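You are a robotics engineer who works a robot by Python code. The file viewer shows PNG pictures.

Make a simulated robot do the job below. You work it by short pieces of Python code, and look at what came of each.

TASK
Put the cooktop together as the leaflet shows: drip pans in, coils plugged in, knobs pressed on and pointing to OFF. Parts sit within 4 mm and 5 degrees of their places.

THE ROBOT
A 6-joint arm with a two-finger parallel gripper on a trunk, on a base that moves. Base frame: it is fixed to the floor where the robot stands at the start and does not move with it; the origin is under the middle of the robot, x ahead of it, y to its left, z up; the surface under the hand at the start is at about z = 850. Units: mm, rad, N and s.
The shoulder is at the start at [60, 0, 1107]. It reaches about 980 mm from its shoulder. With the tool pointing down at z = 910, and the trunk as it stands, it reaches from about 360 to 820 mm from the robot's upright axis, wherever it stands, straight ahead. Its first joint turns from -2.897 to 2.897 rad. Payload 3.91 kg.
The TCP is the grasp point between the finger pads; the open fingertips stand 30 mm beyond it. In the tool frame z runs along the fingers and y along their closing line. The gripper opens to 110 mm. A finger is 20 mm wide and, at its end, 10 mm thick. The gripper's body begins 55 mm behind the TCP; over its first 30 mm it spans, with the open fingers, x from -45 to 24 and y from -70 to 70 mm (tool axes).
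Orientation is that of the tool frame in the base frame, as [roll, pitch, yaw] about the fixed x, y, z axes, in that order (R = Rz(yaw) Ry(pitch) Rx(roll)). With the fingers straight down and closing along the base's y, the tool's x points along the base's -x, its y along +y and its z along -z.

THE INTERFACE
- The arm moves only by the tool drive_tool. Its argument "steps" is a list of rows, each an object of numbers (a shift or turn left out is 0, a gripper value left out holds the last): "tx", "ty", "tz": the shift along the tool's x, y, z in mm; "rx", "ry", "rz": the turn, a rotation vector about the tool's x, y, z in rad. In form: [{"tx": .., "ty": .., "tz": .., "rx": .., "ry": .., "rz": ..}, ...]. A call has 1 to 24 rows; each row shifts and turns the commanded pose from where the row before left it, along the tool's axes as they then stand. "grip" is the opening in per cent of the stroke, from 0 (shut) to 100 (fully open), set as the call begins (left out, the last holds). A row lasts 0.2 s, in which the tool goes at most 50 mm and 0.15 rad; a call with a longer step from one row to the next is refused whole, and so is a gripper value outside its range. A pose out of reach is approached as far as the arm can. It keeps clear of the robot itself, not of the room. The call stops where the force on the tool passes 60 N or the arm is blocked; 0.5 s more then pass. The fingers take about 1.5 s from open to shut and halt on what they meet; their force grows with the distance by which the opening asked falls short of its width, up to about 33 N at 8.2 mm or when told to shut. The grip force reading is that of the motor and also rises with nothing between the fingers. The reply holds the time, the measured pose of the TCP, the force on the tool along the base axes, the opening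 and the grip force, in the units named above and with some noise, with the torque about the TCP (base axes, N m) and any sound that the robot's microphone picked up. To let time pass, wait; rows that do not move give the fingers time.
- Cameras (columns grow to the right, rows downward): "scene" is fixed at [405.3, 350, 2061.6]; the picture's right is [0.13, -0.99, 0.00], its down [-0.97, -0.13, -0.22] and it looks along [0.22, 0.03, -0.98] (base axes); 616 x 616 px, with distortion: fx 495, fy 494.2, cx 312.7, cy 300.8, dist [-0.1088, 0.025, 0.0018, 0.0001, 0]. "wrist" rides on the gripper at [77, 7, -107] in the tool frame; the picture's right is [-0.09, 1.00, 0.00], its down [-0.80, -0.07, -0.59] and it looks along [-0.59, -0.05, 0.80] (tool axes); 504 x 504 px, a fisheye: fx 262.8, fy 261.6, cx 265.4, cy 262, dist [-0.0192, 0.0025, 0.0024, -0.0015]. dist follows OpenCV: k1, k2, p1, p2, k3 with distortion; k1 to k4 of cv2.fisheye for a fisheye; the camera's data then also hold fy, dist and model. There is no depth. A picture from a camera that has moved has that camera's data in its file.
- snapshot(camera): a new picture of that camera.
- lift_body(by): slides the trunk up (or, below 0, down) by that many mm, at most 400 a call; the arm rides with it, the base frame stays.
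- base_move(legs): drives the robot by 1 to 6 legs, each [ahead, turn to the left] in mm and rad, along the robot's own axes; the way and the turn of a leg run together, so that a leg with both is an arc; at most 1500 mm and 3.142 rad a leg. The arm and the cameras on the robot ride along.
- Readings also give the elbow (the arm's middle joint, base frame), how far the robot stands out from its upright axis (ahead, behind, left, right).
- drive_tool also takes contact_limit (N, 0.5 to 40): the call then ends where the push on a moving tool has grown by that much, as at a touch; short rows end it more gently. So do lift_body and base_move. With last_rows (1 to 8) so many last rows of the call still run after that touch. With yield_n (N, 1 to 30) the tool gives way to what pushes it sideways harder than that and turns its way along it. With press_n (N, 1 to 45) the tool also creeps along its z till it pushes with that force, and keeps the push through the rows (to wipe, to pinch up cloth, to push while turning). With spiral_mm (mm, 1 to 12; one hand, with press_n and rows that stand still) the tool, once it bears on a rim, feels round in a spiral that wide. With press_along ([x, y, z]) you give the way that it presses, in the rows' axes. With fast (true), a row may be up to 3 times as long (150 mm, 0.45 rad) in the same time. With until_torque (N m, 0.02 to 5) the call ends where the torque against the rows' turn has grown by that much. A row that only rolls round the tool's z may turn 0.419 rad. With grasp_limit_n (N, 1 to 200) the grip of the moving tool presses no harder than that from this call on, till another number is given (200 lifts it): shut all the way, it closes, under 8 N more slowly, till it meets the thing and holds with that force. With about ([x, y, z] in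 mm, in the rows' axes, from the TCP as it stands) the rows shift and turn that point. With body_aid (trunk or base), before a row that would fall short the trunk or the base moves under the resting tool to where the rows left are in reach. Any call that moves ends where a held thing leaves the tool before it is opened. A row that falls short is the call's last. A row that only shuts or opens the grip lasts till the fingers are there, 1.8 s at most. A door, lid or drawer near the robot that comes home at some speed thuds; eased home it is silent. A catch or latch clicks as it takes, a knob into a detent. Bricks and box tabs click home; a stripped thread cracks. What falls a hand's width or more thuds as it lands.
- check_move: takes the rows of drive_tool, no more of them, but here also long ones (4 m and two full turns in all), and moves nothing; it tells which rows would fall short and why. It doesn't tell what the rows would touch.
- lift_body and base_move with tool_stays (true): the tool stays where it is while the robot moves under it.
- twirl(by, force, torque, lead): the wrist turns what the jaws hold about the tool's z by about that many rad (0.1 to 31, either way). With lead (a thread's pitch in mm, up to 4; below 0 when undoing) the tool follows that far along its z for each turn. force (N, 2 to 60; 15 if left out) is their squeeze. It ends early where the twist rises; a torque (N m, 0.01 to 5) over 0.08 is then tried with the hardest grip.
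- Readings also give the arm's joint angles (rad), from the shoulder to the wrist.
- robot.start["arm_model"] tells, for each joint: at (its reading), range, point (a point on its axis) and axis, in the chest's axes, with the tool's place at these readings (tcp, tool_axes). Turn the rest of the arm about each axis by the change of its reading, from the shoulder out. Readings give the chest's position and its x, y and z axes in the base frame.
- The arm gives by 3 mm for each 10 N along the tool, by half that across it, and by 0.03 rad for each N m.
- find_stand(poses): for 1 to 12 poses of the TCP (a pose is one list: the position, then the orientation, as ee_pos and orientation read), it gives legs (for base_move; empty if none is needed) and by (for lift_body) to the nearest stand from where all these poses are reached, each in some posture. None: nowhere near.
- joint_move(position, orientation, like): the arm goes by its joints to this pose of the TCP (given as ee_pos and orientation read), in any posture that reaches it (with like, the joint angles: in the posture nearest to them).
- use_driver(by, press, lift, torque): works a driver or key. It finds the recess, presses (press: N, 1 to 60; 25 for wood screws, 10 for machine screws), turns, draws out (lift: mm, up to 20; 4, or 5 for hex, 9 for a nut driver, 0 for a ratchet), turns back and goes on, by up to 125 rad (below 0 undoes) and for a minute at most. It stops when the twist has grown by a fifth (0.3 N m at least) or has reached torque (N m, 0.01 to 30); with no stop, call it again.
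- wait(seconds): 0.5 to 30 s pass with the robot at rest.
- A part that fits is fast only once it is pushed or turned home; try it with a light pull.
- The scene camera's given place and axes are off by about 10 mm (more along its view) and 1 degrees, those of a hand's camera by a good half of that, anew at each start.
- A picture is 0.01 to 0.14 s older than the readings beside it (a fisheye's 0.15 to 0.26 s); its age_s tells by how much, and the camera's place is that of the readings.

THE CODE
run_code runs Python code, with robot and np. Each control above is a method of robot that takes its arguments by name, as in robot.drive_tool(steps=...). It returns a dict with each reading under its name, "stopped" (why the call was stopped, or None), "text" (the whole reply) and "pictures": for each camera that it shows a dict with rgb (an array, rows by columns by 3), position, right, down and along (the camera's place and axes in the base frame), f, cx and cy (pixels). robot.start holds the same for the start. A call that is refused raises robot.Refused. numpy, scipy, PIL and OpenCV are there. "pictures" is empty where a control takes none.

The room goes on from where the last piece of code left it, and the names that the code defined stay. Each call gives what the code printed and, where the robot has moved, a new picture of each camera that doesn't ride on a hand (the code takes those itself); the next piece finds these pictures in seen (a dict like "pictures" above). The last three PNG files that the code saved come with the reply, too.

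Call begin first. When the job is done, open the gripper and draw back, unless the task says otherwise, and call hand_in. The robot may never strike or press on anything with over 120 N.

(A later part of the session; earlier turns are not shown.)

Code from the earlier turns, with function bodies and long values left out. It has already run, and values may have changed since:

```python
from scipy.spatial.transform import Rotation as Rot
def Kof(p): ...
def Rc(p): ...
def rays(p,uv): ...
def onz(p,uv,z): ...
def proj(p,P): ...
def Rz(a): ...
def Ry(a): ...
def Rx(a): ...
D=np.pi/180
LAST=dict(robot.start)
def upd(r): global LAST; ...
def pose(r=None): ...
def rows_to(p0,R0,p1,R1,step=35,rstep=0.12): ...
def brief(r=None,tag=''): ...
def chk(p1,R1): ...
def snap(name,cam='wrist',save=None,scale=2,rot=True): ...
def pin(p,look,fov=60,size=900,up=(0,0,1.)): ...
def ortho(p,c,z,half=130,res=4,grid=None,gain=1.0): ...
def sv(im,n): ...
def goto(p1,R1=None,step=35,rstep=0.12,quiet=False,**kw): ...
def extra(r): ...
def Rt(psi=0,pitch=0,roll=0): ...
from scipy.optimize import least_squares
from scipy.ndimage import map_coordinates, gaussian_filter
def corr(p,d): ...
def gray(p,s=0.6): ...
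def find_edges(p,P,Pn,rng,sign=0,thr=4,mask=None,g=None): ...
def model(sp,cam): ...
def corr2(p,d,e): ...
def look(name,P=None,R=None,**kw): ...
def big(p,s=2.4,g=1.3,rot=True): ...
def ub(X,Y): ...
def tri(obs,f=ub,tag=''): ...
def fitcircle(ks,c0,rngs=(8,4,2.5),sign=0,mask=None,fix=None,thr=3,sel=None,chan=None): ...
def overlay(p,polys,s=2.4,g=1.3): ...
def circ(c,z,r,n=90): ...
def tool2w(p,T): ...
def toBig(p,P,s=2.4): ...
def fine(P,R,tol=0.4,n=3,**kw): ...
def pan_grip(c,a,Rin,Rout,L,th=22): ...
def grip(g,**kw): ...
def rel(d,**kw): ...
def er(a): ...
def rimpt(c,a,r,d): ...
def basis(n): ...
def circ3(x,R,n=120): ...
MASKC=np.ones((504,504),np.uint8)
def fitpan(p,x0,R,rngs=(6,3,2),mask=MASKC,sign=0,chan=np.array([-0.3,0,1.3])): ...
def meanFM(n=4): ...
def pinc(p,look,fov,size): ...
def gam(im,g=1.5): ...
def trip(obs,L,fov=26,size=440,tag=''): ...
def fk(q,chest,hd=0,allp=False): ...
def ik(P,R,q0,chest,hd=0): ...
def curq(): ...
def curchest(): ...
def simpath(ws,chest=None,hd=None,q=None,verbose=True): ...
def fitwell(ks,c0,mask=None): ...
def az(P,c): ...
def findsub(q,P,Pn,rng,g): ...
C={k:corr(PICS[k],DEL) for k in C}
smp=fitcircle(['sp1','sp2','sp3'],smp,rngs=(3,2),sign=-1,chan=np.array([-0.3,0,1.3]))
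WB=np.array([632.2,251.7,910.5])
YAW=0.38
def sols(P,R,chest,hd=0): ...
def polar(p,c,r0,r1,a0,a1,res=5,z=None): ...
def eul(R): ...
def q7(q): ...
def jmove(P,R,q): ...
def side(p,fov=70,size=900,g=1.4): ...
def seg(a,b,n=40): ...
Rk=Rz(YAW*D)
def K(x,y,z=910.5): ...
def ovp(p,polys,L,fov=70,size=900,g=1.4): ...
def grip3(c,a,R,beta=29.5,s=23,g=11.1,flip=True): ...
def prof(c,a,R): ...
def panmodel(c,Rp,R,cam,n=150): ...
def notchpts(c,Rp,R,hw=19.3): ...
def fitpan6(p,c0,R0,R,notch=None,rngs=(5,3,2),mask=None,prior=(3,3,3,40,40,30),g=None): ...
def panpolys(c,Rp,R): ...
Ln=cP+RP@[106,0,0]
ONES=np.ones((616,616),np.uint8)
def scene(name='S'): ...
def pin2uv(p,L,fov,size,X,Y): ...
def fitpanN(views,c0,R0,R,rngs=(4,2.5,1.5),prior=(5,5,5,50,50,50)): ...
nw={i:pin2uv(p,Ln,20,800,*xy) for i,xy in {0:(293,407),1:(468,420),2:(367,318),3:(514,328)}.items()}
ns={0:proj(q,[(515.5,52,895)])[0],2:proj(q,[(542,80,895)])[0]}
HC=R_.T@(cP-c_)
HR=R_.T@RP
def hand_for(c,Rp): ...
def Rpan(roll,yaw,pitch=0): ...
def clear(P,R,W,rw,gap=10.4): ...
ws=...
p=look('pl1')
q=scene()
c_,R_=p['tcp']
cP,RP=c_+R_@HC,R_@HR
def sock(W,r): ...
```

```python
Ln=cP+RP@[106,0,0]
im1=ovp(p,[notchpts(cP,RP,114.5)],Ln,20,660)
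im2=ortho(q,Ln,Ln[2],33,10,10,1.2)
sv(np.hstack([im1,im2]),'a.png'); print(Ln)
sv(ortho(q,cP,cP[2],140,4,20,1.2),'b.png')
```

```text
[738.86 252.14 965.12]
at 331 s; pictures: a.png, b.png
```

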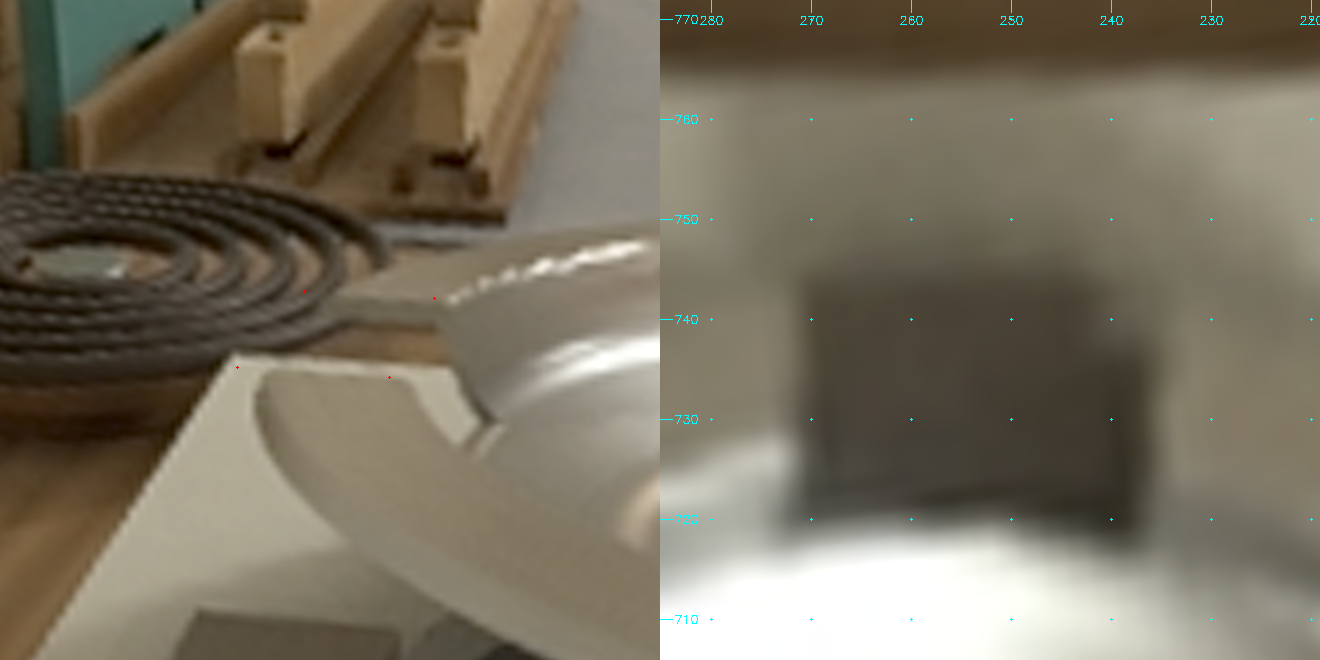

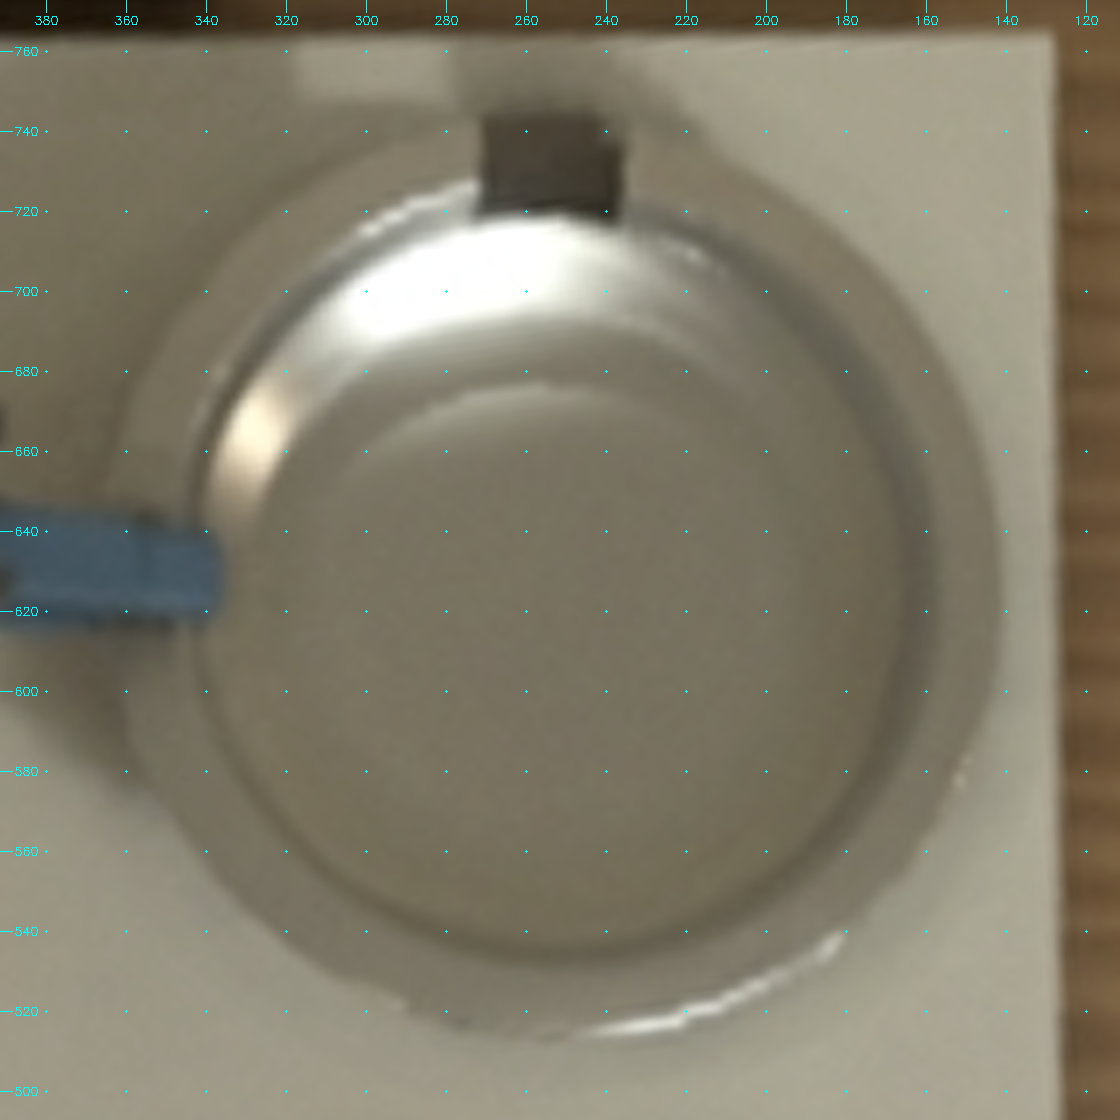

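```python
def fitpanN(views,c0,R0,R,rngs=(3,2,1.5),prior=(5,5,5,50,50,50),sign=0):
    x=np.zeros(6)
    gs=[gaussian_filter(v[0]['rgb'].astype(float)@np.array([-0.1,0.2,0.9]),0.5) for v in views]
    def T(x): return c0+x[:3],Rot.from_rotvec(x[3:]*1e-3).as_matrix()@R0
    for rng in rngs:
        ob=[]
        for (p,m,n,wt),g in zip(views,gs):
            P,u=panmodel(*T(x),R,p['position']); ob.append(find_edges(p,P,P+u,rng,sign,2.5,m,g))
        def r(x):
            out=[0.5*x/np.array(prior)]
            for (p,m,n,wt),(ok,X,nn) in zip(views,ob):
                out.append(wt*((proj(p,panmodel(*T(x),R,p['position'])[0])-X)*nn).sum(1)[ok])
                if n:
                    uv=proj(p,notchpts(*T(x),R))
                    for i,t in n.items(): out.append(2*(uv[i]-t))
            return np.concatenate(out)
        f=least_squares(r,x,loss='soft_l1',f_scale=0.4,x_scale=[1,1,1,8,8,8]); x=f.x
    c,Rp=T(x); print('pan c',c,'rpy',Rot.from_matrix(Rp).as_euler('xyz')/D,'n',[int(o[0].sum()) for o in ob],'med',np.median(np.abs(f.fun)).round(2)); return c,Rp
nw={i:pin2uv(p,Ln,20,660,*xy) for i,xy in {0:(266,371),1:(408,379),2:(330,296),3:(450,303)}.items()}
ns={1:proj(q,[(725,273,965)])[0],3:proj(q,[(723.5,235,965)])[0]}
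cP,RP=fitpanN([(p,MASKC,nw,1),(q,ONES,ns,1)],np.array([628,255,965.5]),RP,114.5)
sv(ovp(p,panpolys(cP,RP,114.5)+[sock(WB,101),circ(WB,910.5,101)],cP+RP@[30,60,0],75,1200),'a.png')
print(HC,R_.T@(cP-c_), Rot.from_matrix(R_.T@RP@HR.T).as_rotvec()/D)
```

```text
pan c [629.63 252.39 964.82] rpy [ 6.37 -0.12  0.29] n [72, 129] med 0.3
[ -0.78  47.72 107.81] [ -3.93  46.5  107.37] [0.5  0.17 0.3 ]
at 331 s; pictures: a.png
```

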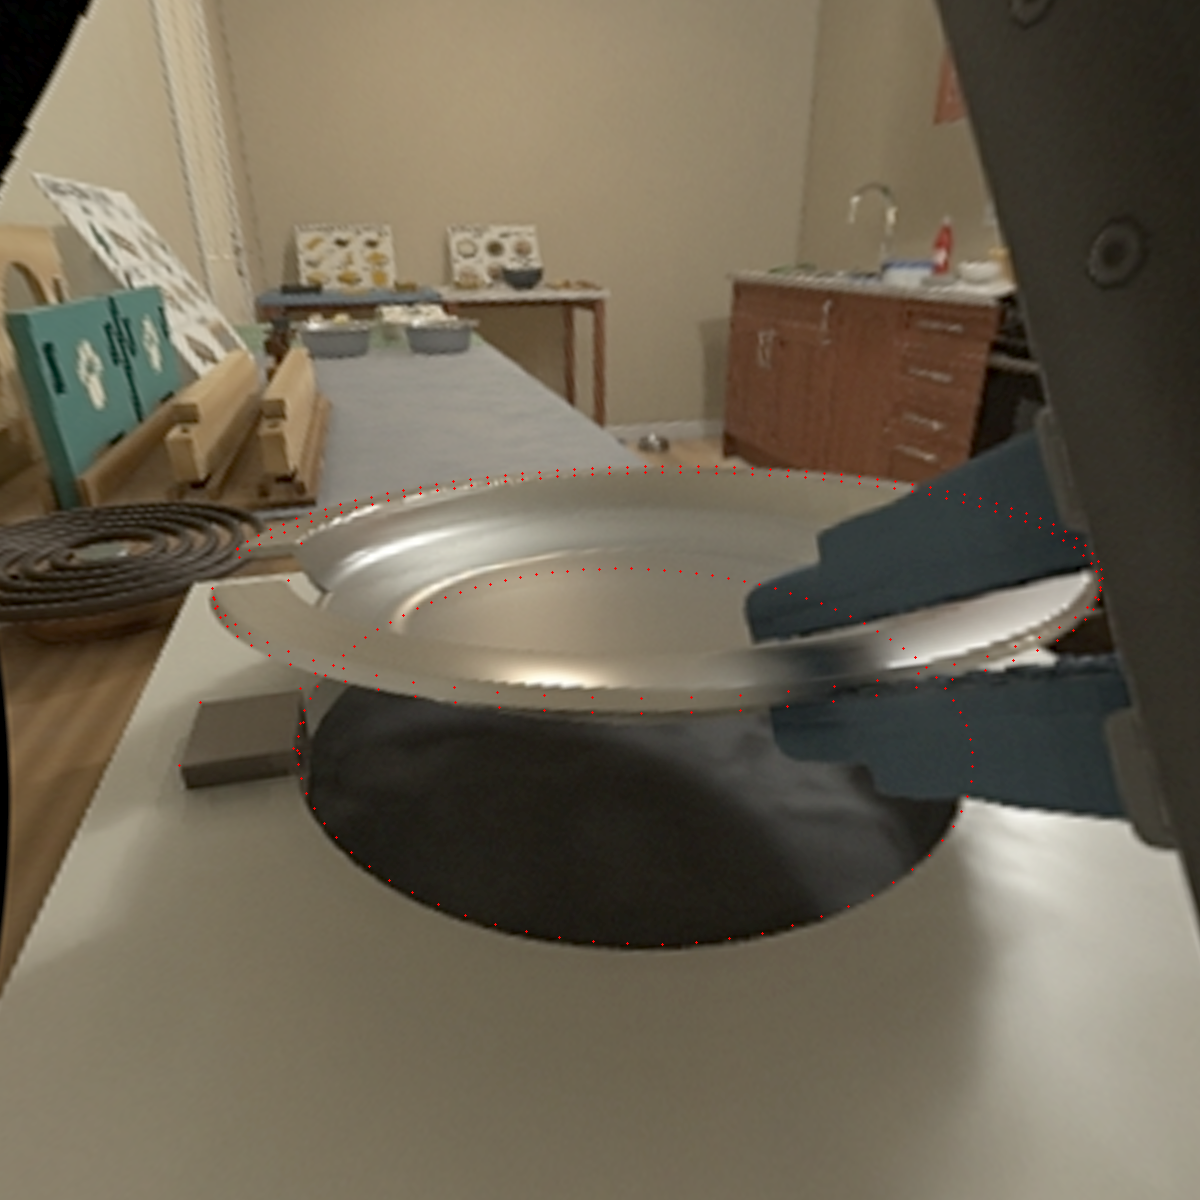

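```python
HC=R_.T@(cP-c_); HR=R_.T@RP
def held():
    c_,R_=pose(); return c_+R_@HC,R_@HR
def showheld(): 
    c,R=held(); print('held',c,Rot.from_matrix(R).as_euler('xyz')/D)
P,R=hand_for([632.6,252.3,942],Rpan(6,YAW)); fine(P,R,n=2,tol=0.8,step=5,contact_limit=2); showheld()
P,R=hand_for([632.6,252.3,927],Rpan(6,YAW)); goto(P,R,step=2,contact_limit=2); F,M=meanFM(2); print(F,M*1000); showheld(); print(clear(*pose(),WB,101))
p=look('pl2'); q=scene(); cP,RP=held()
sv(ovp(p,panpolys(cP,RP,114.5)+[sock(WB,101)],cP+RP@[30,60,0],75,1200),'a.png')
sv(ortho(q,WB,cP[2],140,3,20,1.2),'b.png')
```

```text
fine p [629.4 367.5 958.8] rpy [  57.44   -2.35 -176.73] F [-0.9, 0.2, -2.3] M [0.2, 0.02, -0.02] gap 9.8 ff 27.8 stop None
held [631.3 251.9 940.4] [5.83 0.25 0.13]
 p [631.  367.4 948.3] rpy [  57.22   -1.83 -176.22] F [0.3, -0.3, -1.6] M [0.14, 0.01, -0.03] gap 9.8 ff 27.4 stop None
[ 0.05 -0.06 -1.27] [180. -25.  10.]
held [634.4  252.15 929.44] [ 5.92 -0.26  0.65]
[ 8.   20.26 17.53]
at 337 s; pictures: scene, a.png, b.png
```

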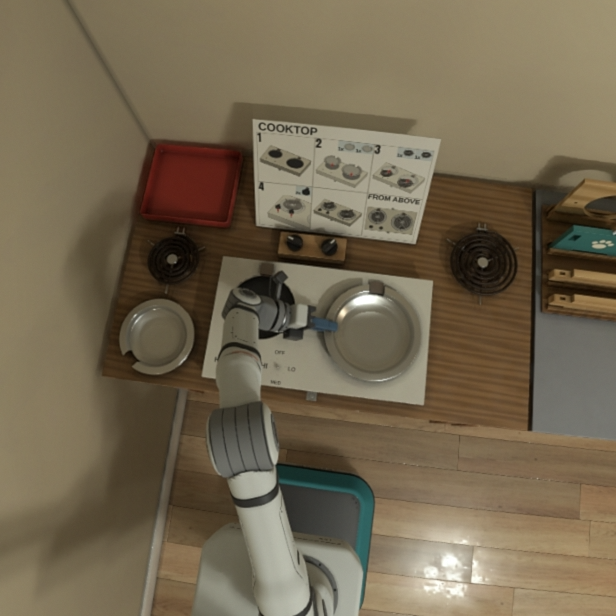

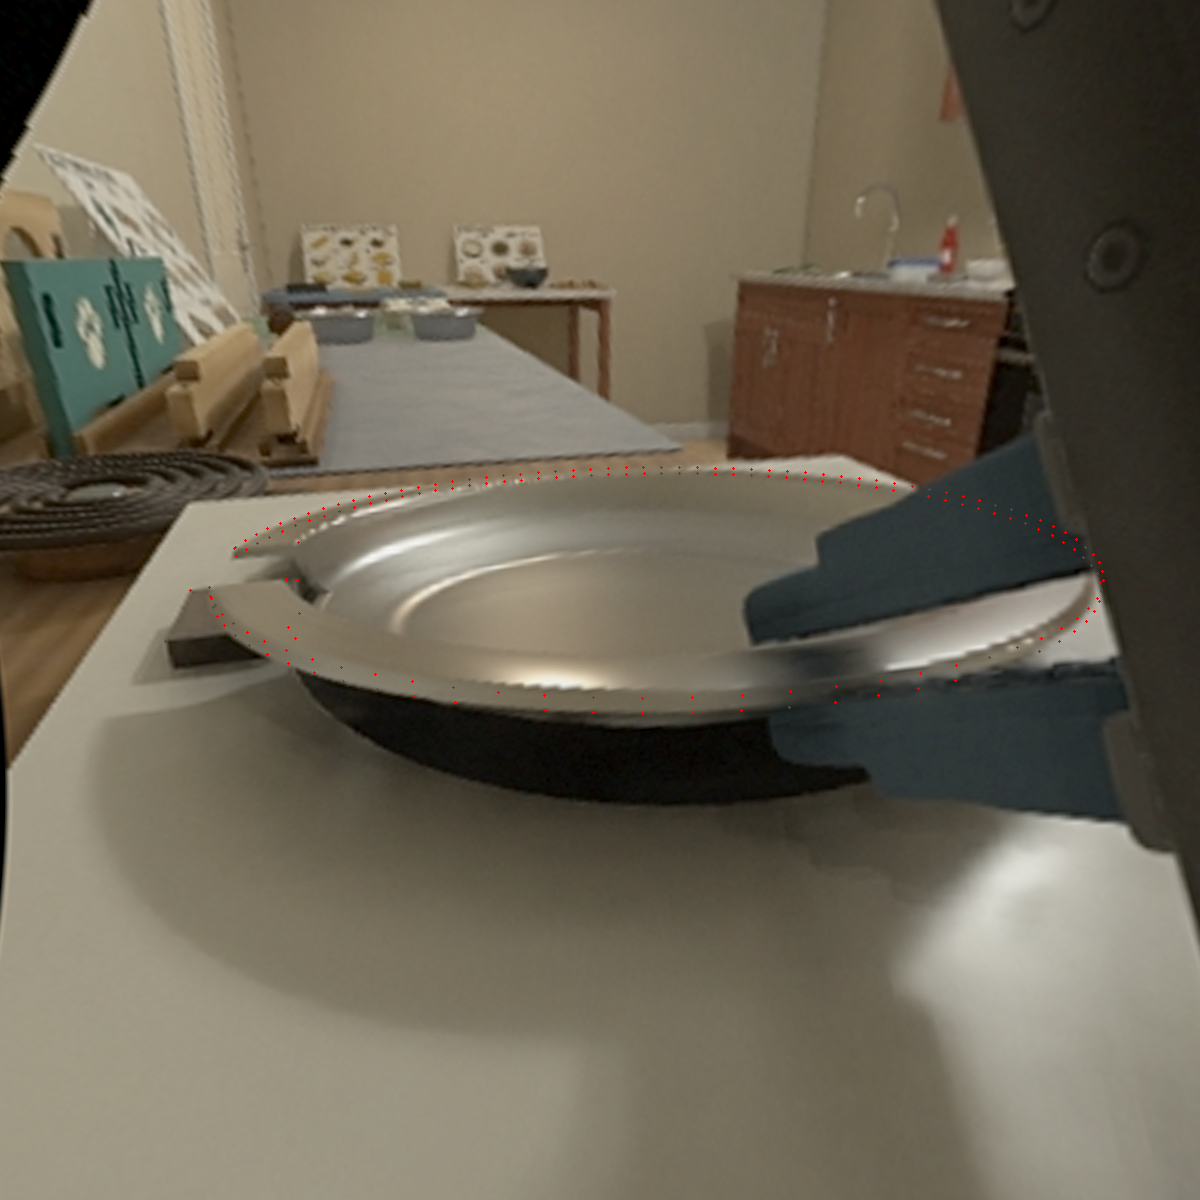

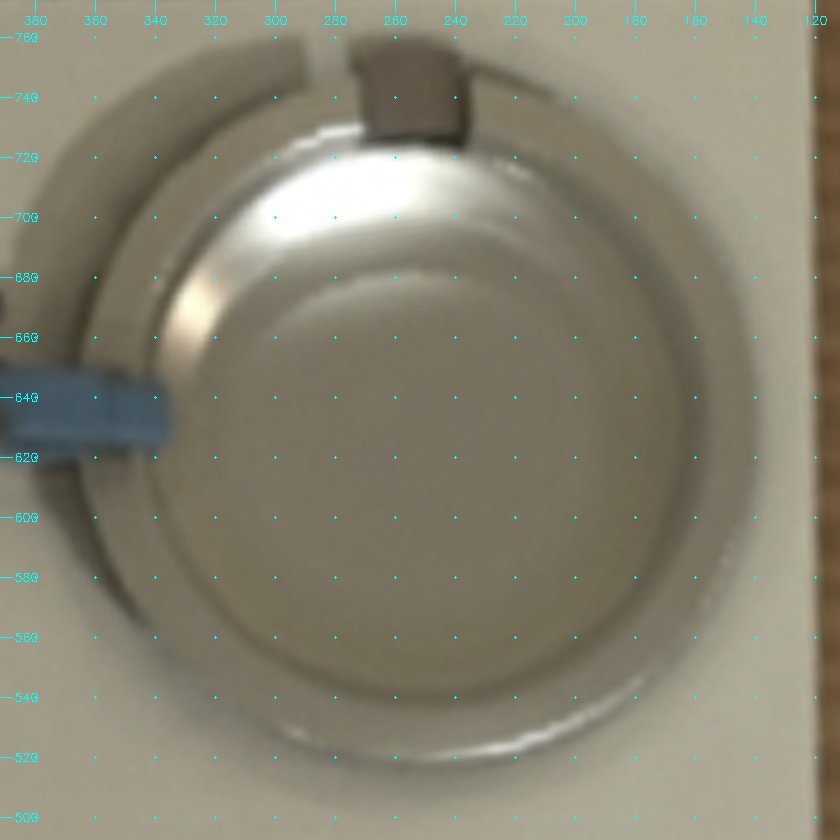

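```python
r=upd(robot.drive_tool(steps=rows_to(*pose(),pose()[0]+[-0.8,-0.4,-5],pose()[1],0.7),contact_limit=1.5)); print(extra(r))
F,M=meanFM(2); print(F,M*1000); showheld(); print(clear(*pose(),WB,101))
```

```text
[ 0.06 -0.01 -1.37] [125.   0.   5.]
held [631.66 251.01 923.28] [ 5.8  -0.15  0.59]
[ 2.69 13.82 10.93]
at 340 s; pictures: scene
```

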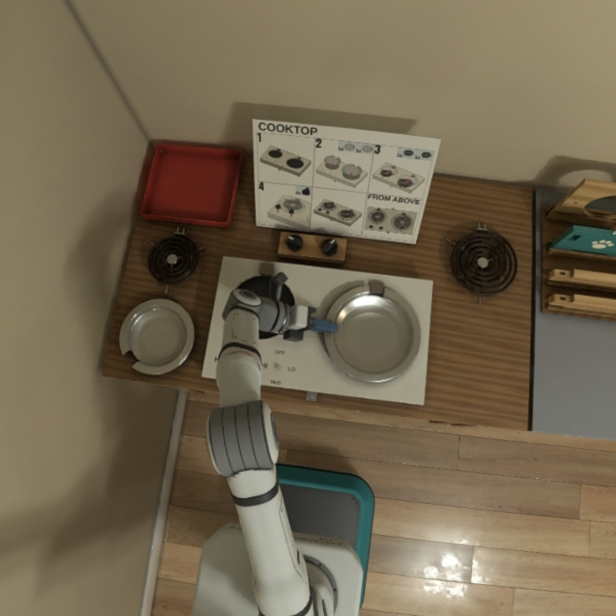

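```python
r=upd(robot.drive_tool(steps=[dict(ty=1.0),{},{}],grip=14.5)); print(extra(r)); upd(robot.wait(seconds=0.5)); brief()
g=LAST['finger_gap']; print(clear(*pose(),WB,101,g))
p=look('pl3'); im1=gam(pin(p,WB+[30,60,10],75,660))
c_,R_=pose(); out=-R_[:,2].copy(); out[2]=0; out/=np.linalg.norm(out)
goto(c_+6*out+[0,0,3.8],step=1.5,contact_limit=5); upd(robot.wait(seconds=0.5)); print(clear(*pose(),WB,101,g))
p=look('pl4'); im2=gam(pin(p,WB+[30,60,10],75,660))
sv(np.hstack([im1,im2]),'a.png')
```

```text
mean force: [-0.08, -0.03, -0.67]
 p [629.7 366.4 943.5] rpy [  57.22   -1.89 -176.33] F [0.3, 0.6, 0.2] M [-0.03, 0.0, 0.02] gap 16.0 ff 0.5 stop None
[ 1.09 13.43 13.24]
 p [630.  371.7 946.4] rpy [  57.16   -1.89 -176.33] F [-0.1, -0.4, -1.4] M [0.0, 0.03, -0.02] gap 16.0 ff 0.1 stop None
[ 3.14 16.04 15.92]
at 345 s; pictures: scene, a.png
```

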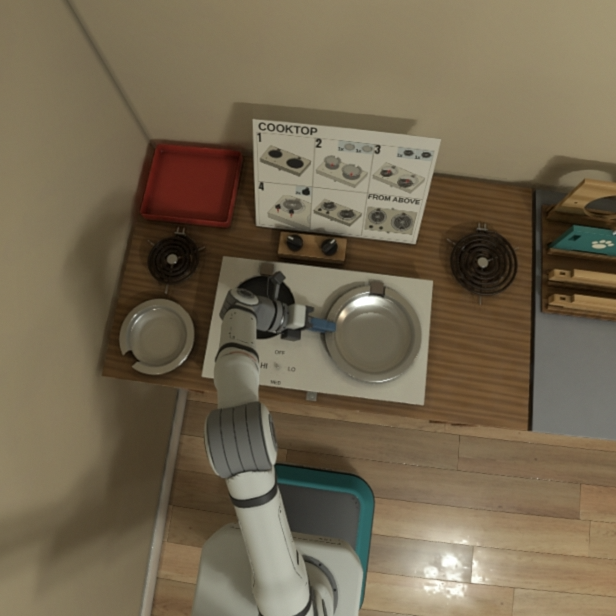

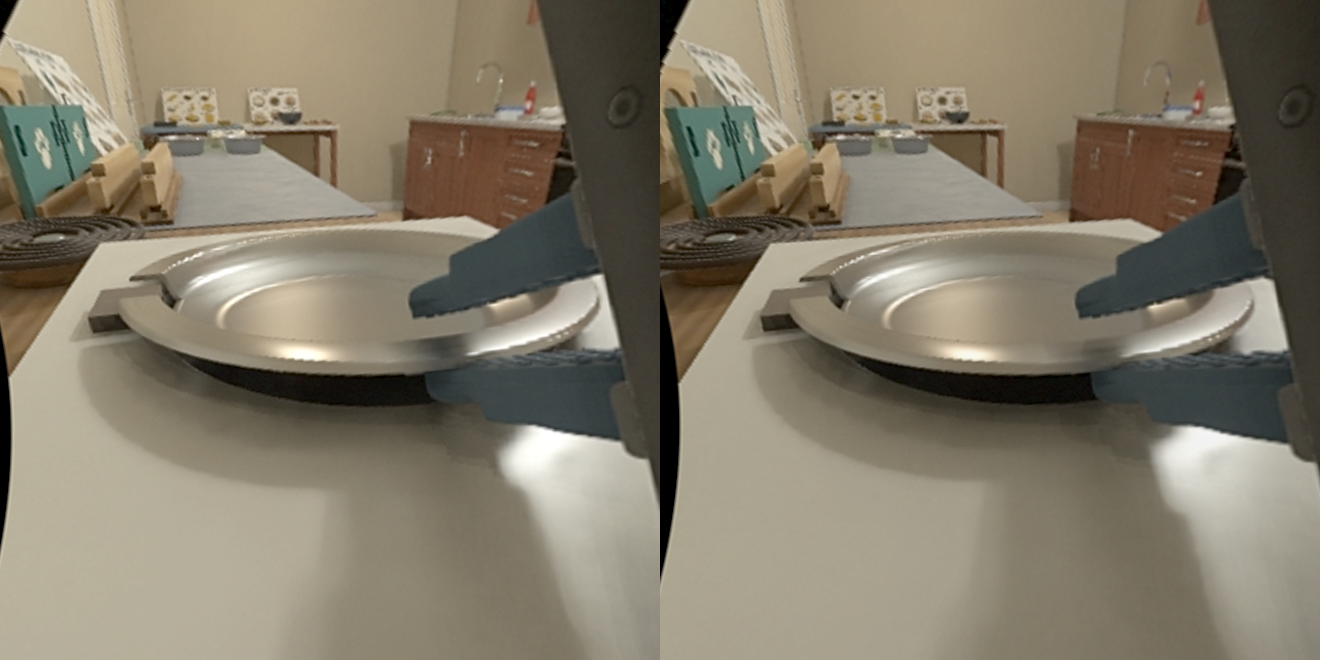

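```python
ims=[]
for d in (8,8,16):
    goto(pose()[0]+d*out+[0,0,-1.0 if not ims else 0],step=1.5,contact_limit=5); upd(robot.wait(seconds=0.5)); print(clear(*pose(),WB,101,g),extra(LAST))
    p=look('pl5'); ims.append(gam(pin(p,WB+[30,60,10],75,900))[250:600])
sv(np.vstack(ims),'a.png')
q=scene(); sv(ortho(q,WB,913,140,3,20,1.2),'b.png')
```

```text
p [628.8 380.2 946.4] rpy [  57.27   -1.95 -176.39] F [-0.5, 0.7, -1.4] M [0.0, -0.03, -0.04] gap 16.1 ff 0.8 stop None
[ 3.35 16.25 16.14] mean force: [-0.07, 0.42, -1.15]
 p [627.8 389.1 945.9] rpy [  57.1    -1.83 -176.28] F [-0.9, -0.3, -0.2] M [0.01, 0.0, -0.02] gap 16.1 ff 0.1 stop None
[ 2.83 15.76 15.72] mean force: [0.3, 0.06, -0.32]
 p [627.6 403.1 946.1] rpy [  57.1    -1.83 -176.28] F [-0.5, 0.2, 0.2] M [-0.03, 0.01, -0.05] gap 16.1 ff 0.1 stop None
[ 3.23 16.16 16.12] mean force: [-0.14, -0.23, -0.01]
at 353 s; pictures: scene, a.png, b.png
```

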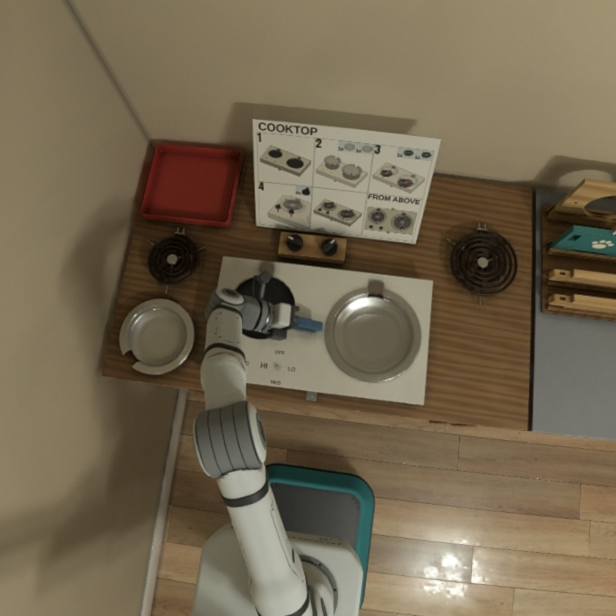

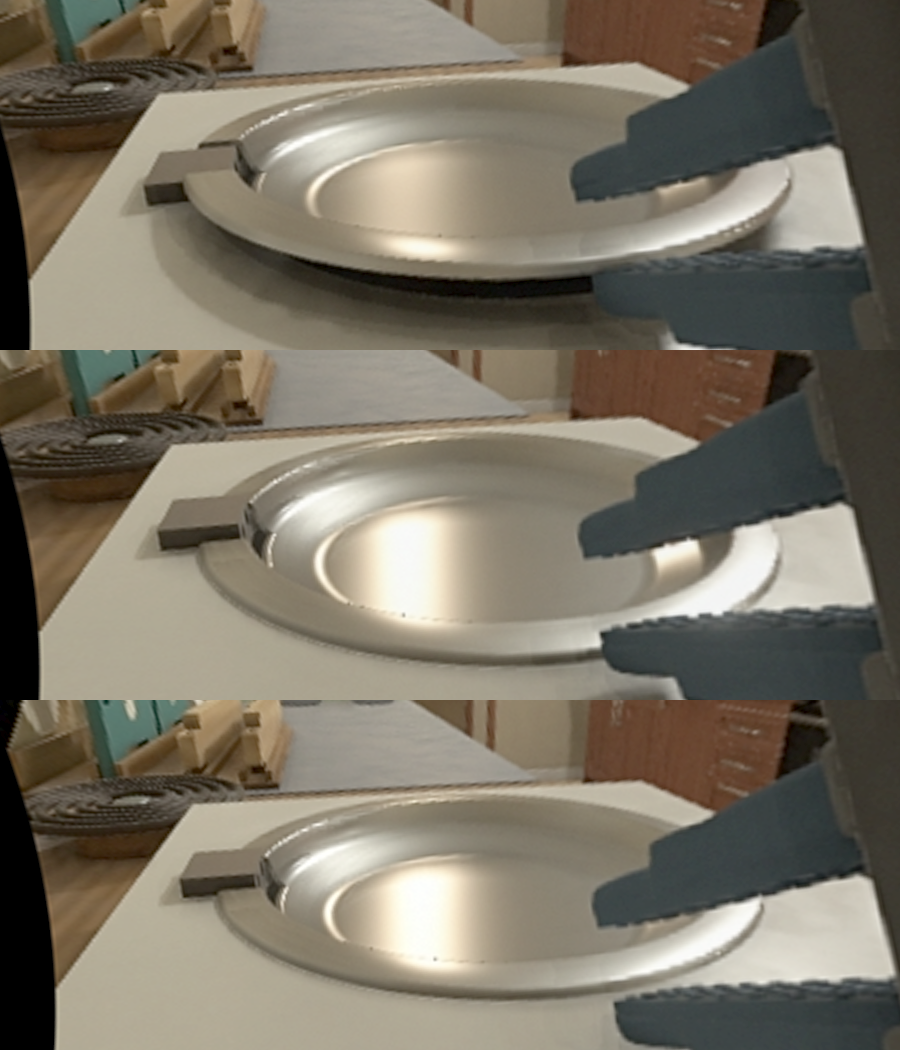

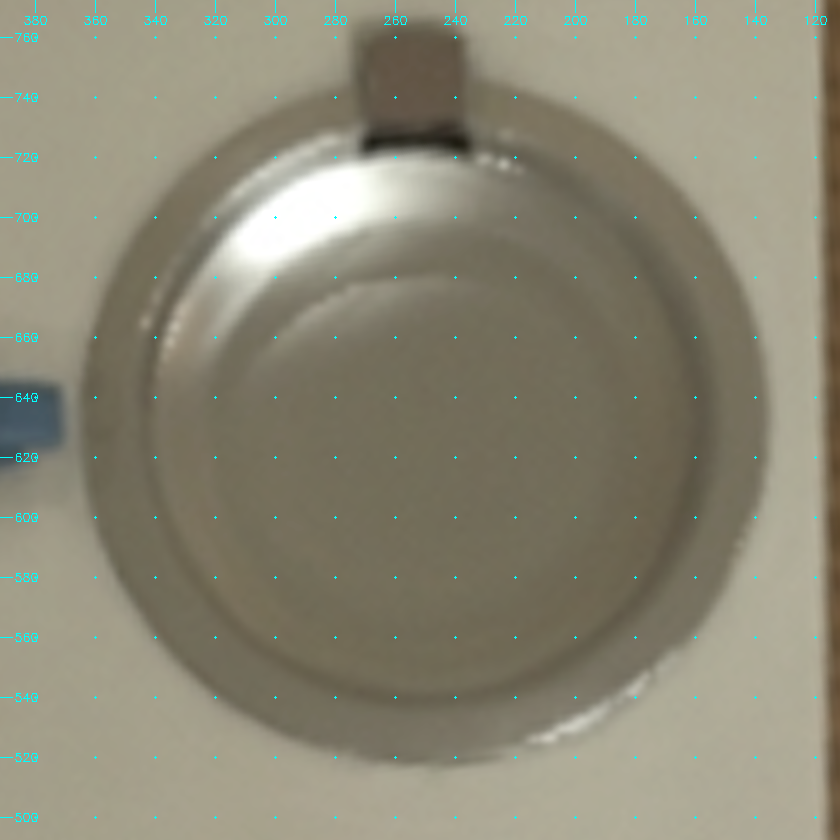

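```python
rel([0,10,100],quiet=True)
print(smp)
for cx in (-9,30,60):
  for aP in (205,212):
    ch=np.array([cx,345,1106.]); af=aP-140
    ws=[grip3([565,775,878],aP,94.7),grip3([565,775,990],aP,94.7),grip3([650,660,990],(aP+af)/2,94.7),grip3([665,522,990],af,94.7,beta=38),grip3([665,522,925],af,94.7,beta=38)]
    q,e=ik(*ws[0],np.array([-0.7,0.6,2.3,0.3,-0.9,1.5]),ch); print(cx,aP,q,round(e))
    simpath(ws[1:],ch,0,q)
```

```text
[565.19 774.91 877.94  94.77]
-9 205 [-0.87  0.84  2.17  0.47 -0.93  1.5 ] 0
[476.53 733.75 996.06] q [-0.87  0.55  2.22  0.58 -0.73  1.34] margin 0.34 sing 0.73 err 0.0 wrist [ 315.  658. 1097.]
[580.97 729.03 996.06] q [-0.9   0.94  1.34  2.04 -1.32  0.68] margin 0.38 sing 0.74 err 0.0 wrist [ 455.  855. 1097.]
[705.67 609.23 996.39] q [-0.53  1.44  0.2   2.53 -2.08  0.77] margin -0.07 sing 1.38 err 45.0 wrist [ 718.  736. 1135.]
[705.67 609.23 931.39] q [-0.53  1.52  0.2   2.56 -2.01  0.82] margin -0.04 sing 2.01 err 45.1 wrist [ 718.  735. 1074.]
-9 212 [-0.79  0.83  2.2   0.25 -0.95  1.54] 0
[482.22 723.27 996.06] q [-0.79  0.53  2.26  0.31 -0.72  1.45] margin 0.31 sing 0.72 err 0.0 wrist [ 331.  629. 1097.]
[573.08 720.1  996.06] q [-0.9   0.87  1.49  1.95 -1.21  0.72] margin 0.34 sing 0.72 err 0.0 wrist [ 432.  830. 1097.]
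[694.74 613.53 996.39] q [-0.56  1.45  0.2   2.47 -2.07  0.68] margin -0.06 sing 1.27 err 29.6 wrist [ 708.  753. 1130.]
[694.74 613.53 931.39] q [-0.56  1.53  0.2   2.5  -2.    0.74] margin -0.03 sing 2.00 err 30.1 wrist [ 708.  752. 1068.]
30 205 [-0.95  0.82  2.24  0.54 -0.99  1.52] 0
[476.53 733.75 996.06] q [-0.95  0.52  2.3   0.65 -0.78  1.34] margin 0.27 sing 0.78 err 0.0 wrist [ 315.  658. 1097.]
[580.97 729.03 996.06] q [-0.95  0.89  1.45  2.06 -1.33  0.75] margin 0.31 sing 0.79 err 0.0 wrist [ 455.  855. 1097.]
[705.67 609.23 996.39] q [-0.55  1.45  0.2   2.55 -2.17  0.8 ] margin -0.16 sing 1.38 err 19.2 wrist [ 751.  747. 1128.]
[705.67 609.23 931.39] q [-0.55  1.53  0.2   2.58 -2.09  0.85] margin -0.12 sing 2.09 err 19.8 wrist [ 750.  746. 1065.]
30 212 [-0.87  0.82  2.28  0.32 -1.01  1.55] 0
[482.22 723.27 996.06] q [-0.87  0.5   2.34  0.39 -0.77  1.44] margin 0.23 sing 0.77 err 0.0 wrist [ 331.  629. 1097.]
[573.08 720.1  996.06] q [-0.96  0.83  1.59  1.96 -1.22  0.79] margin 0.26 sing 0.77 err 0.0 wrist [ 432.  830. 1097.]
[694.74 613.53 996.39] q [-0.57  1.45  0.2   2.5  -2.15  0.71] margin -0.15 sing 1.27 err 4.3 wrist [ 739.  765. 1124.]
[694.74 613.53 931.39] q [-0.57  1.54  0.2   2.53 -2.08  0.77] margin -0.11 sing 2.08 err 5.3 wrist [ 738.  764. 1060.]
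60 205 [-1.01  0.81  2.29  0.59 -1.02  1.55] 0
[476.53 733.75 996.06] q [-1.01  0.5   2.35  0.71 -0.82  1.35] margin 0.22 sing 0.82 err 0.0 wrist [ 315.  658. 1097.]
[580.97 729.03 996.06] q [-0.99  0.86  1.52  2.07 -1.33  0.8 ] margin 0.26 sing 0.82 err 0.0 wrist [ 455.  855. 1097.]
[705.67 609.23 996.39] q [-0.56  1.4   0.31  2.59 -2.18  0.86] margin -0.17 sing 1.38 err 0.0 wrist [ 774.  756. 1123.]
[705.67 609.23 931.39] q [-0.56  1.54  0.2   2.6  -2.16  0.87] margin -0.15 sing 2.14 err 0.1 wrist [ 774.  756. 1058.]
60 212 [-0.93  0.81  2.33  0.37 -1.05  1.57] 0
[482.22 723.27 996.06] q [-0.93  0.48  2.39  0.45 -0.81  1.44] margin 0.17 sing 0.81 err 0.0 wrist [ 331.  629. 1097.]
[573.08 720.1  996.06] q [-1.    0.8   1.66  1.98 -1.23  0.84] margin 0.21 sing 0.81 err 0.0 wrist [ 432.  830. 1097.]
[694.74 613.53 996.39] q [-0.59  1.24  0.65  2.58 -1.98  0.88] margin 0.02 sing 1.28 err 0.0 wrist [ 745.  767. 1123.]
[694.74 613.53 931.39] q [-0.59  1.33  0.63  2.6  -1.92  0.92] margin 0.06 sing 1.92 err 0.0 wrist [ 745.  767. 1058.]
at 354 s; pictures: scene
```

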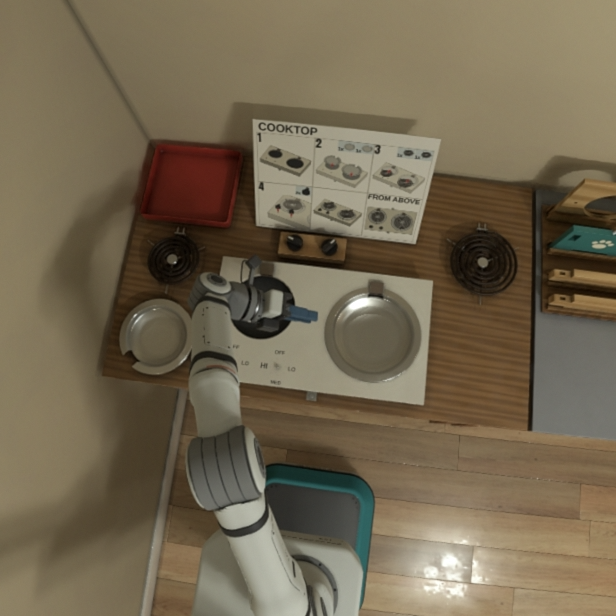

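```python
rel([0,30,90],quiet=True)
P=np.array([560,600,1130.]); R=Rt(100)
q,e=ik(P,R,np.array([-0.5,0.2,1.9,0,1.0,-1.2]),*curchest()); print(q,e)
jmove(P,R,q)
smp[2]=878.2
a0=225
fine(rimpt(smp,a0,85.5,-25),Rt(a0-90),n=1,grip=32)
fine(rimpt(smp,a0,86,5),Rt(a0-90),n=1,step=6,contact_limit=3); print(LAST['joint angles'])
p=look('r1'); sv(overlay(p,[circ(smp,smp[2],smp[3]),circ(smp,smp[2],smp[3]-16.5)]),'a.png')
```

```text
[-0.47  0.46  1.52  0.    1.16 -1.28] 1.2783186515910033e-13
jm p [ 560.4  599.5 1130.8] rpy [-0.09  0.   99.79] F [0.2, 0.1, 0.1] M [0.01, -0.05, -0.01] gap 16.1 ff 0.1 stop None
[-0.469, 0.466, 0.0, 1.51, 0.002, 1.164, -1.279]
fine p [503.7 714.5 932.6] rpy [  0.21   0.29 135.02] F [0.2, 0.4, 0.2] M [-0.01, -0.02, 0.0] gap 35.0 ff 0.1 stop None
fine p [502.9 714.5 902.5] rpy [ -0.15  -0.17 135.08] F [-0.5, 0.2, -0.5] M [0.01, -0.03, 0.01] gap 35.0 ff 0.0 stop None
[-0.689, 0.791, 0.0, 1.63, 0.003, 0.717, -1.676]
at 365 s; pictures: scene, a.png
```

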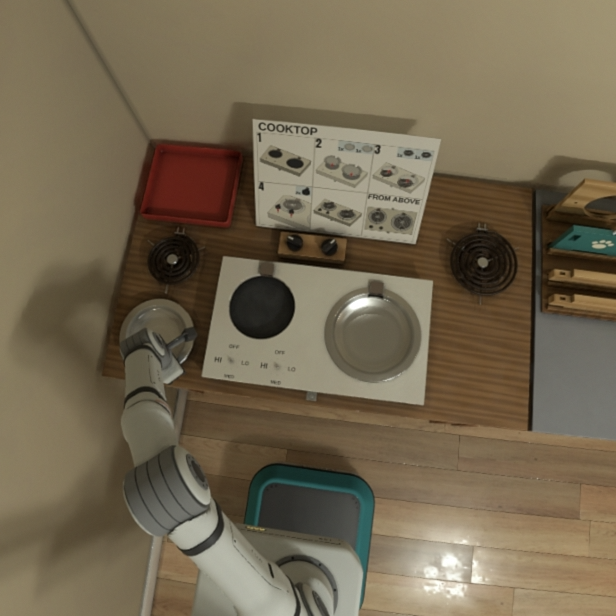

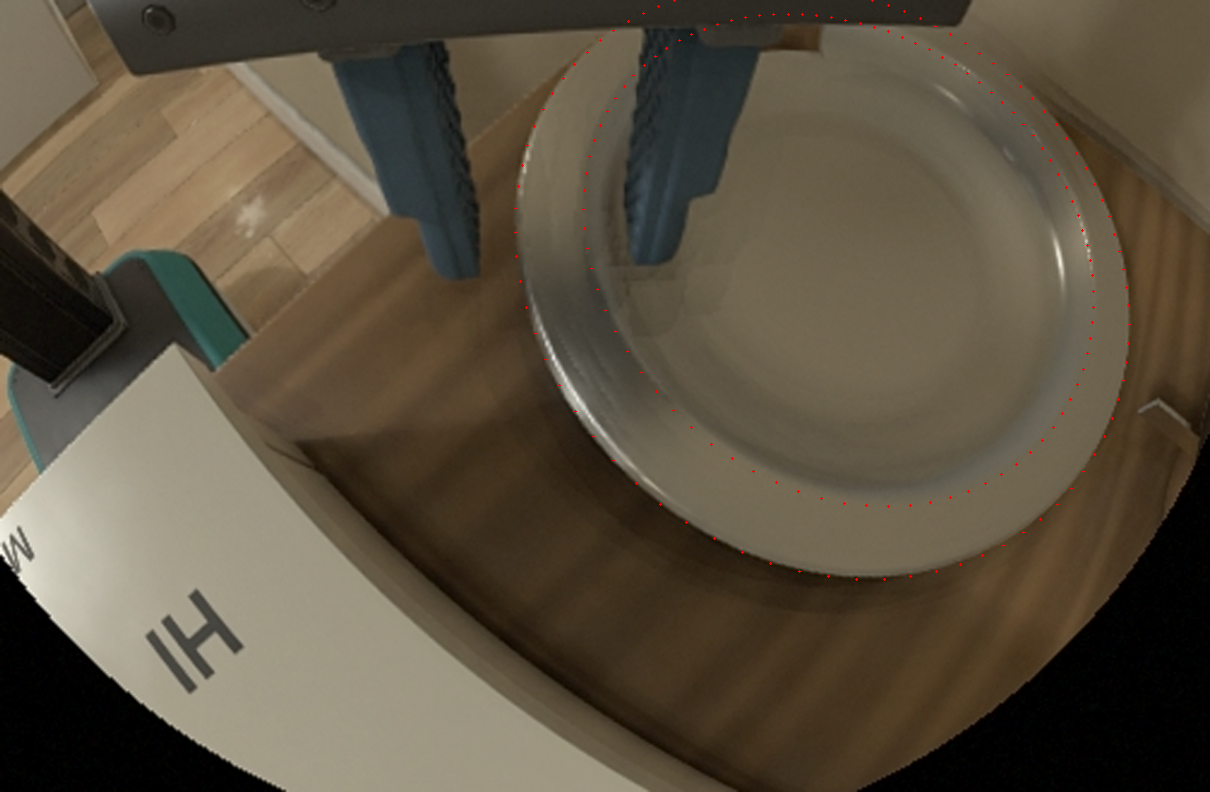

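```python
grip(0,grasp_limit_n=5)
c_,R_=pose(); rows=[]; ctr=np.array([smp[0]-2,smp[1],c_[2]])
for i in range(1,21):
    A=Rz(-55*D*i/20); P=ctr+A@(c_-ctr); R=A@R_
    rows+=rows_to(c_ if i==1 else Pp,R_ if i==1 else Rp_,P,R,50,0.15); Pp,Rp_=P,R
r=upd(robot.drive_tool(steps=rows)); brief(); print(extra(r))
grip(32)
rel([0,0,60],quiet=True)
look('sp4',[571,750,965],Rt(90),grip=100); look('sp5',[570,765,965],Rt(0)); look('sp6',[560,760,965],Rt(-50))
smp=fitcircle(['sp4','sp5','sp6'],smp,rngs=(10,6,3,2),sign=-1,chan=np.array([-0.3,0,1.3]))
sv(np.vstack([polar(C[k],[smp[0],smp[1],878.2],70,105,60,120,6) for k in ('sp4','sp5','sp6')]),'a.png')
```

```text
>> mean force: [0.04, -0.07, 0.42]
grip p [503.1 714.5 902.8] rpy [ -0.26  -0.29 134.97] F [-0.2, -0.7, 1.2] M [0.03, -0.04, -0.02] gap 21.1 ff 6.5 stop None
 p [480.2 790.7 903.6] rpy [-0.15  0.   80.25] F [-0.3, -0.7, 0.3] M [-0.05, -0.01, -0.03] gap 20.7 ff 5.5 stop None

  >> mean force: [-0.11, -0.4, 0.32]
grip p [480.4 790.8 903.4] rpy [-0.15 -0.11 80.36] F [0.0, -0.3, -0.2] M [0.0, 0.0, 0.02] gap 35.2 ff 0.0 stop None
circle [563.21 776.06 879.07  94.64] n 294 med 0.25
at 382 s; pictures: scene, a.png
```

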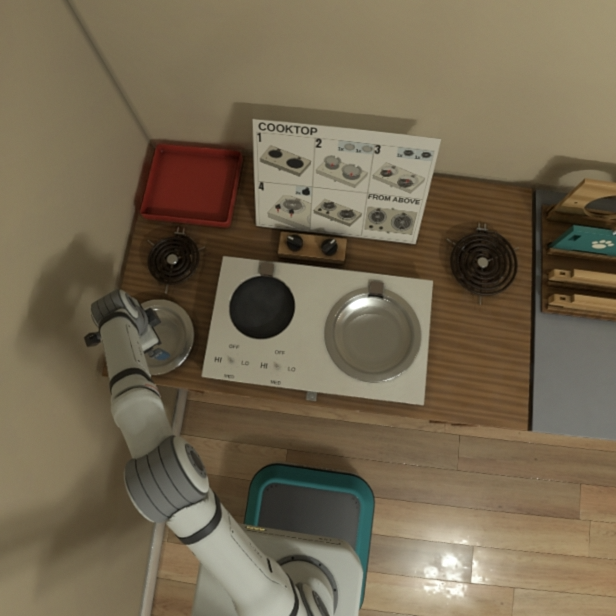

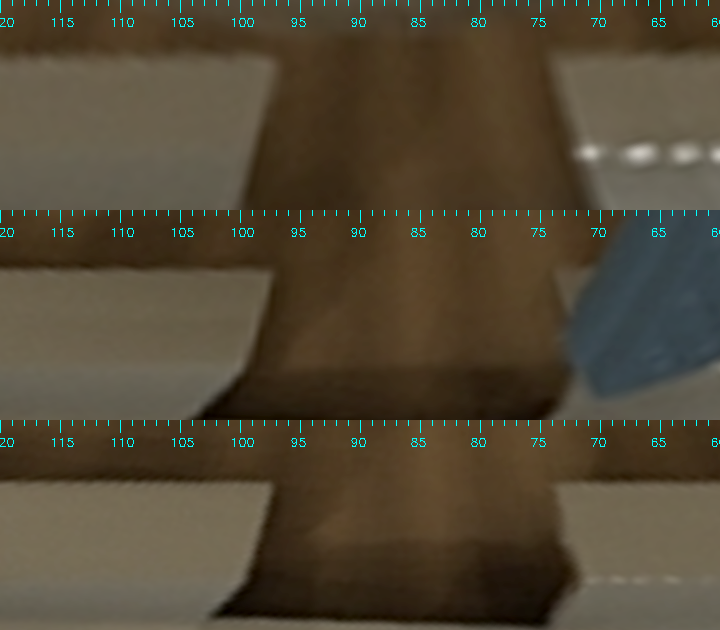

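```python
NS=85.5; aP=195.5; smp[2]=878.4
Pg,Rg=grip3(smp,aP,94.7)
Ph=Pg-40*Rg[:,2]+[60,-50,200]
q,e=ik(Ph,Rg,np.array([-0.9,0.4,2.2,0.6,-0.7,1.3]),*curchest()); print(Ph,q,e)
ws=[(Pg-40*Rg[:,2]+[0,0,40],Rg),(Pg,Rg),grip3([563,776,990],aP,94.7),grip3([620,650,990],155,94.7),grip3([665,522,990],110,94.7,beta=38),grip3([665,522,925],110,94.7,beta=38)]
simpath(ws,q=q)
goto([580,690,1100],Rt(0),quiet=True,grip=17)
jmove(Ph,Rg,q)
goto(Pg-40*Rg[:,2]+[0,0,30],Rg)
fine(Pg-29*Rg[:,2],Rg,n=2,tol=0.8,step=6,contact_limit=4)
p=look('g5'); print('err tool',(pose()[0]-Pg)@Rg)
sv(ovp(p,[circ(smp,smp[2],94.7),circ(smp,smp[2]-2.6,94.7),prof(smp,aP,94.7)],pose()[0]+45*Rg[:,2],65,1000),'a.png')
```

```text
[ 495.6   690.67 1104.16] [-0.84  0.29  2.21  1.   -0.58  0.95] 2.346838874688667e-13
[435.6  740.67 944.16] q [-1.03  0.68  2.22  0.88 -0.89  1.36] margin 0.32 sing 0.65 err 0.0 wrist [ 264.  693. 1045.]
[469.15 749.97 884.46] q [-0.97  0.85  2.1   0.78 -0.92  1.42] margin 0.40 sing 0.90 err 0.0 wrist [297. 702. 985.]
[468.93 749.91 996.06] q [-0.97  0.58  2.15  0.93 -0.77  1.19] margin 0.41 sing 0.77 err 0.0 wrist [ 297.  702. 1097.]
[531.53 691.25 996.06] q [-0.93  0.71  1.84  1.71 -1.03  0.89] margin 0.44 sing 0.80 err 0.0 wrist [ 370.  767. 1097.]
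[632.08 612.44 996.39] q [-0.68  0.95  1.24  2.28 -1.42  0.68] margin 0.58 sing 1.07 err 0.0 wrist [ 577.  764. 1123.]
[632.08 612.44 931.39] q [-0.68  1.05  1.23  2.27 -1.36  0.75] margin 0.58 sing 1.36 err 0.0 wrist [ 577.  764. 1058.]
jm p [ 495.7  690.6 1105.1] rpy [ 60.54  -0.11 -74.58] F [-0.2, -0.3, -0.3] M [0.02, 0.01, 0.0] gap 22.2 ff 0.0 stop None
[-0.838, 0.291, 0.0, 2.206, 1.004, -0.583, 0.949]
 p [437.  740.8 933.6] rpy [ 60.48   0.17 -74.35] F [-0.1, 0.5, -0.8] M [0.01, 0.02, 0.01] gap 18.5 ff 0.1 stop None
fine p [444.5 742.8 898.4] rpy [ 60.37   0.11 -74.52] F [-0.1, 0.3, 1.6] M [0.01, 0.01, 0.01] gap 18.5 ff 0.1 stop None
err tool [ -0.32  -0.42 -29.25]
at 394 s; pictures: scene, a.png
```

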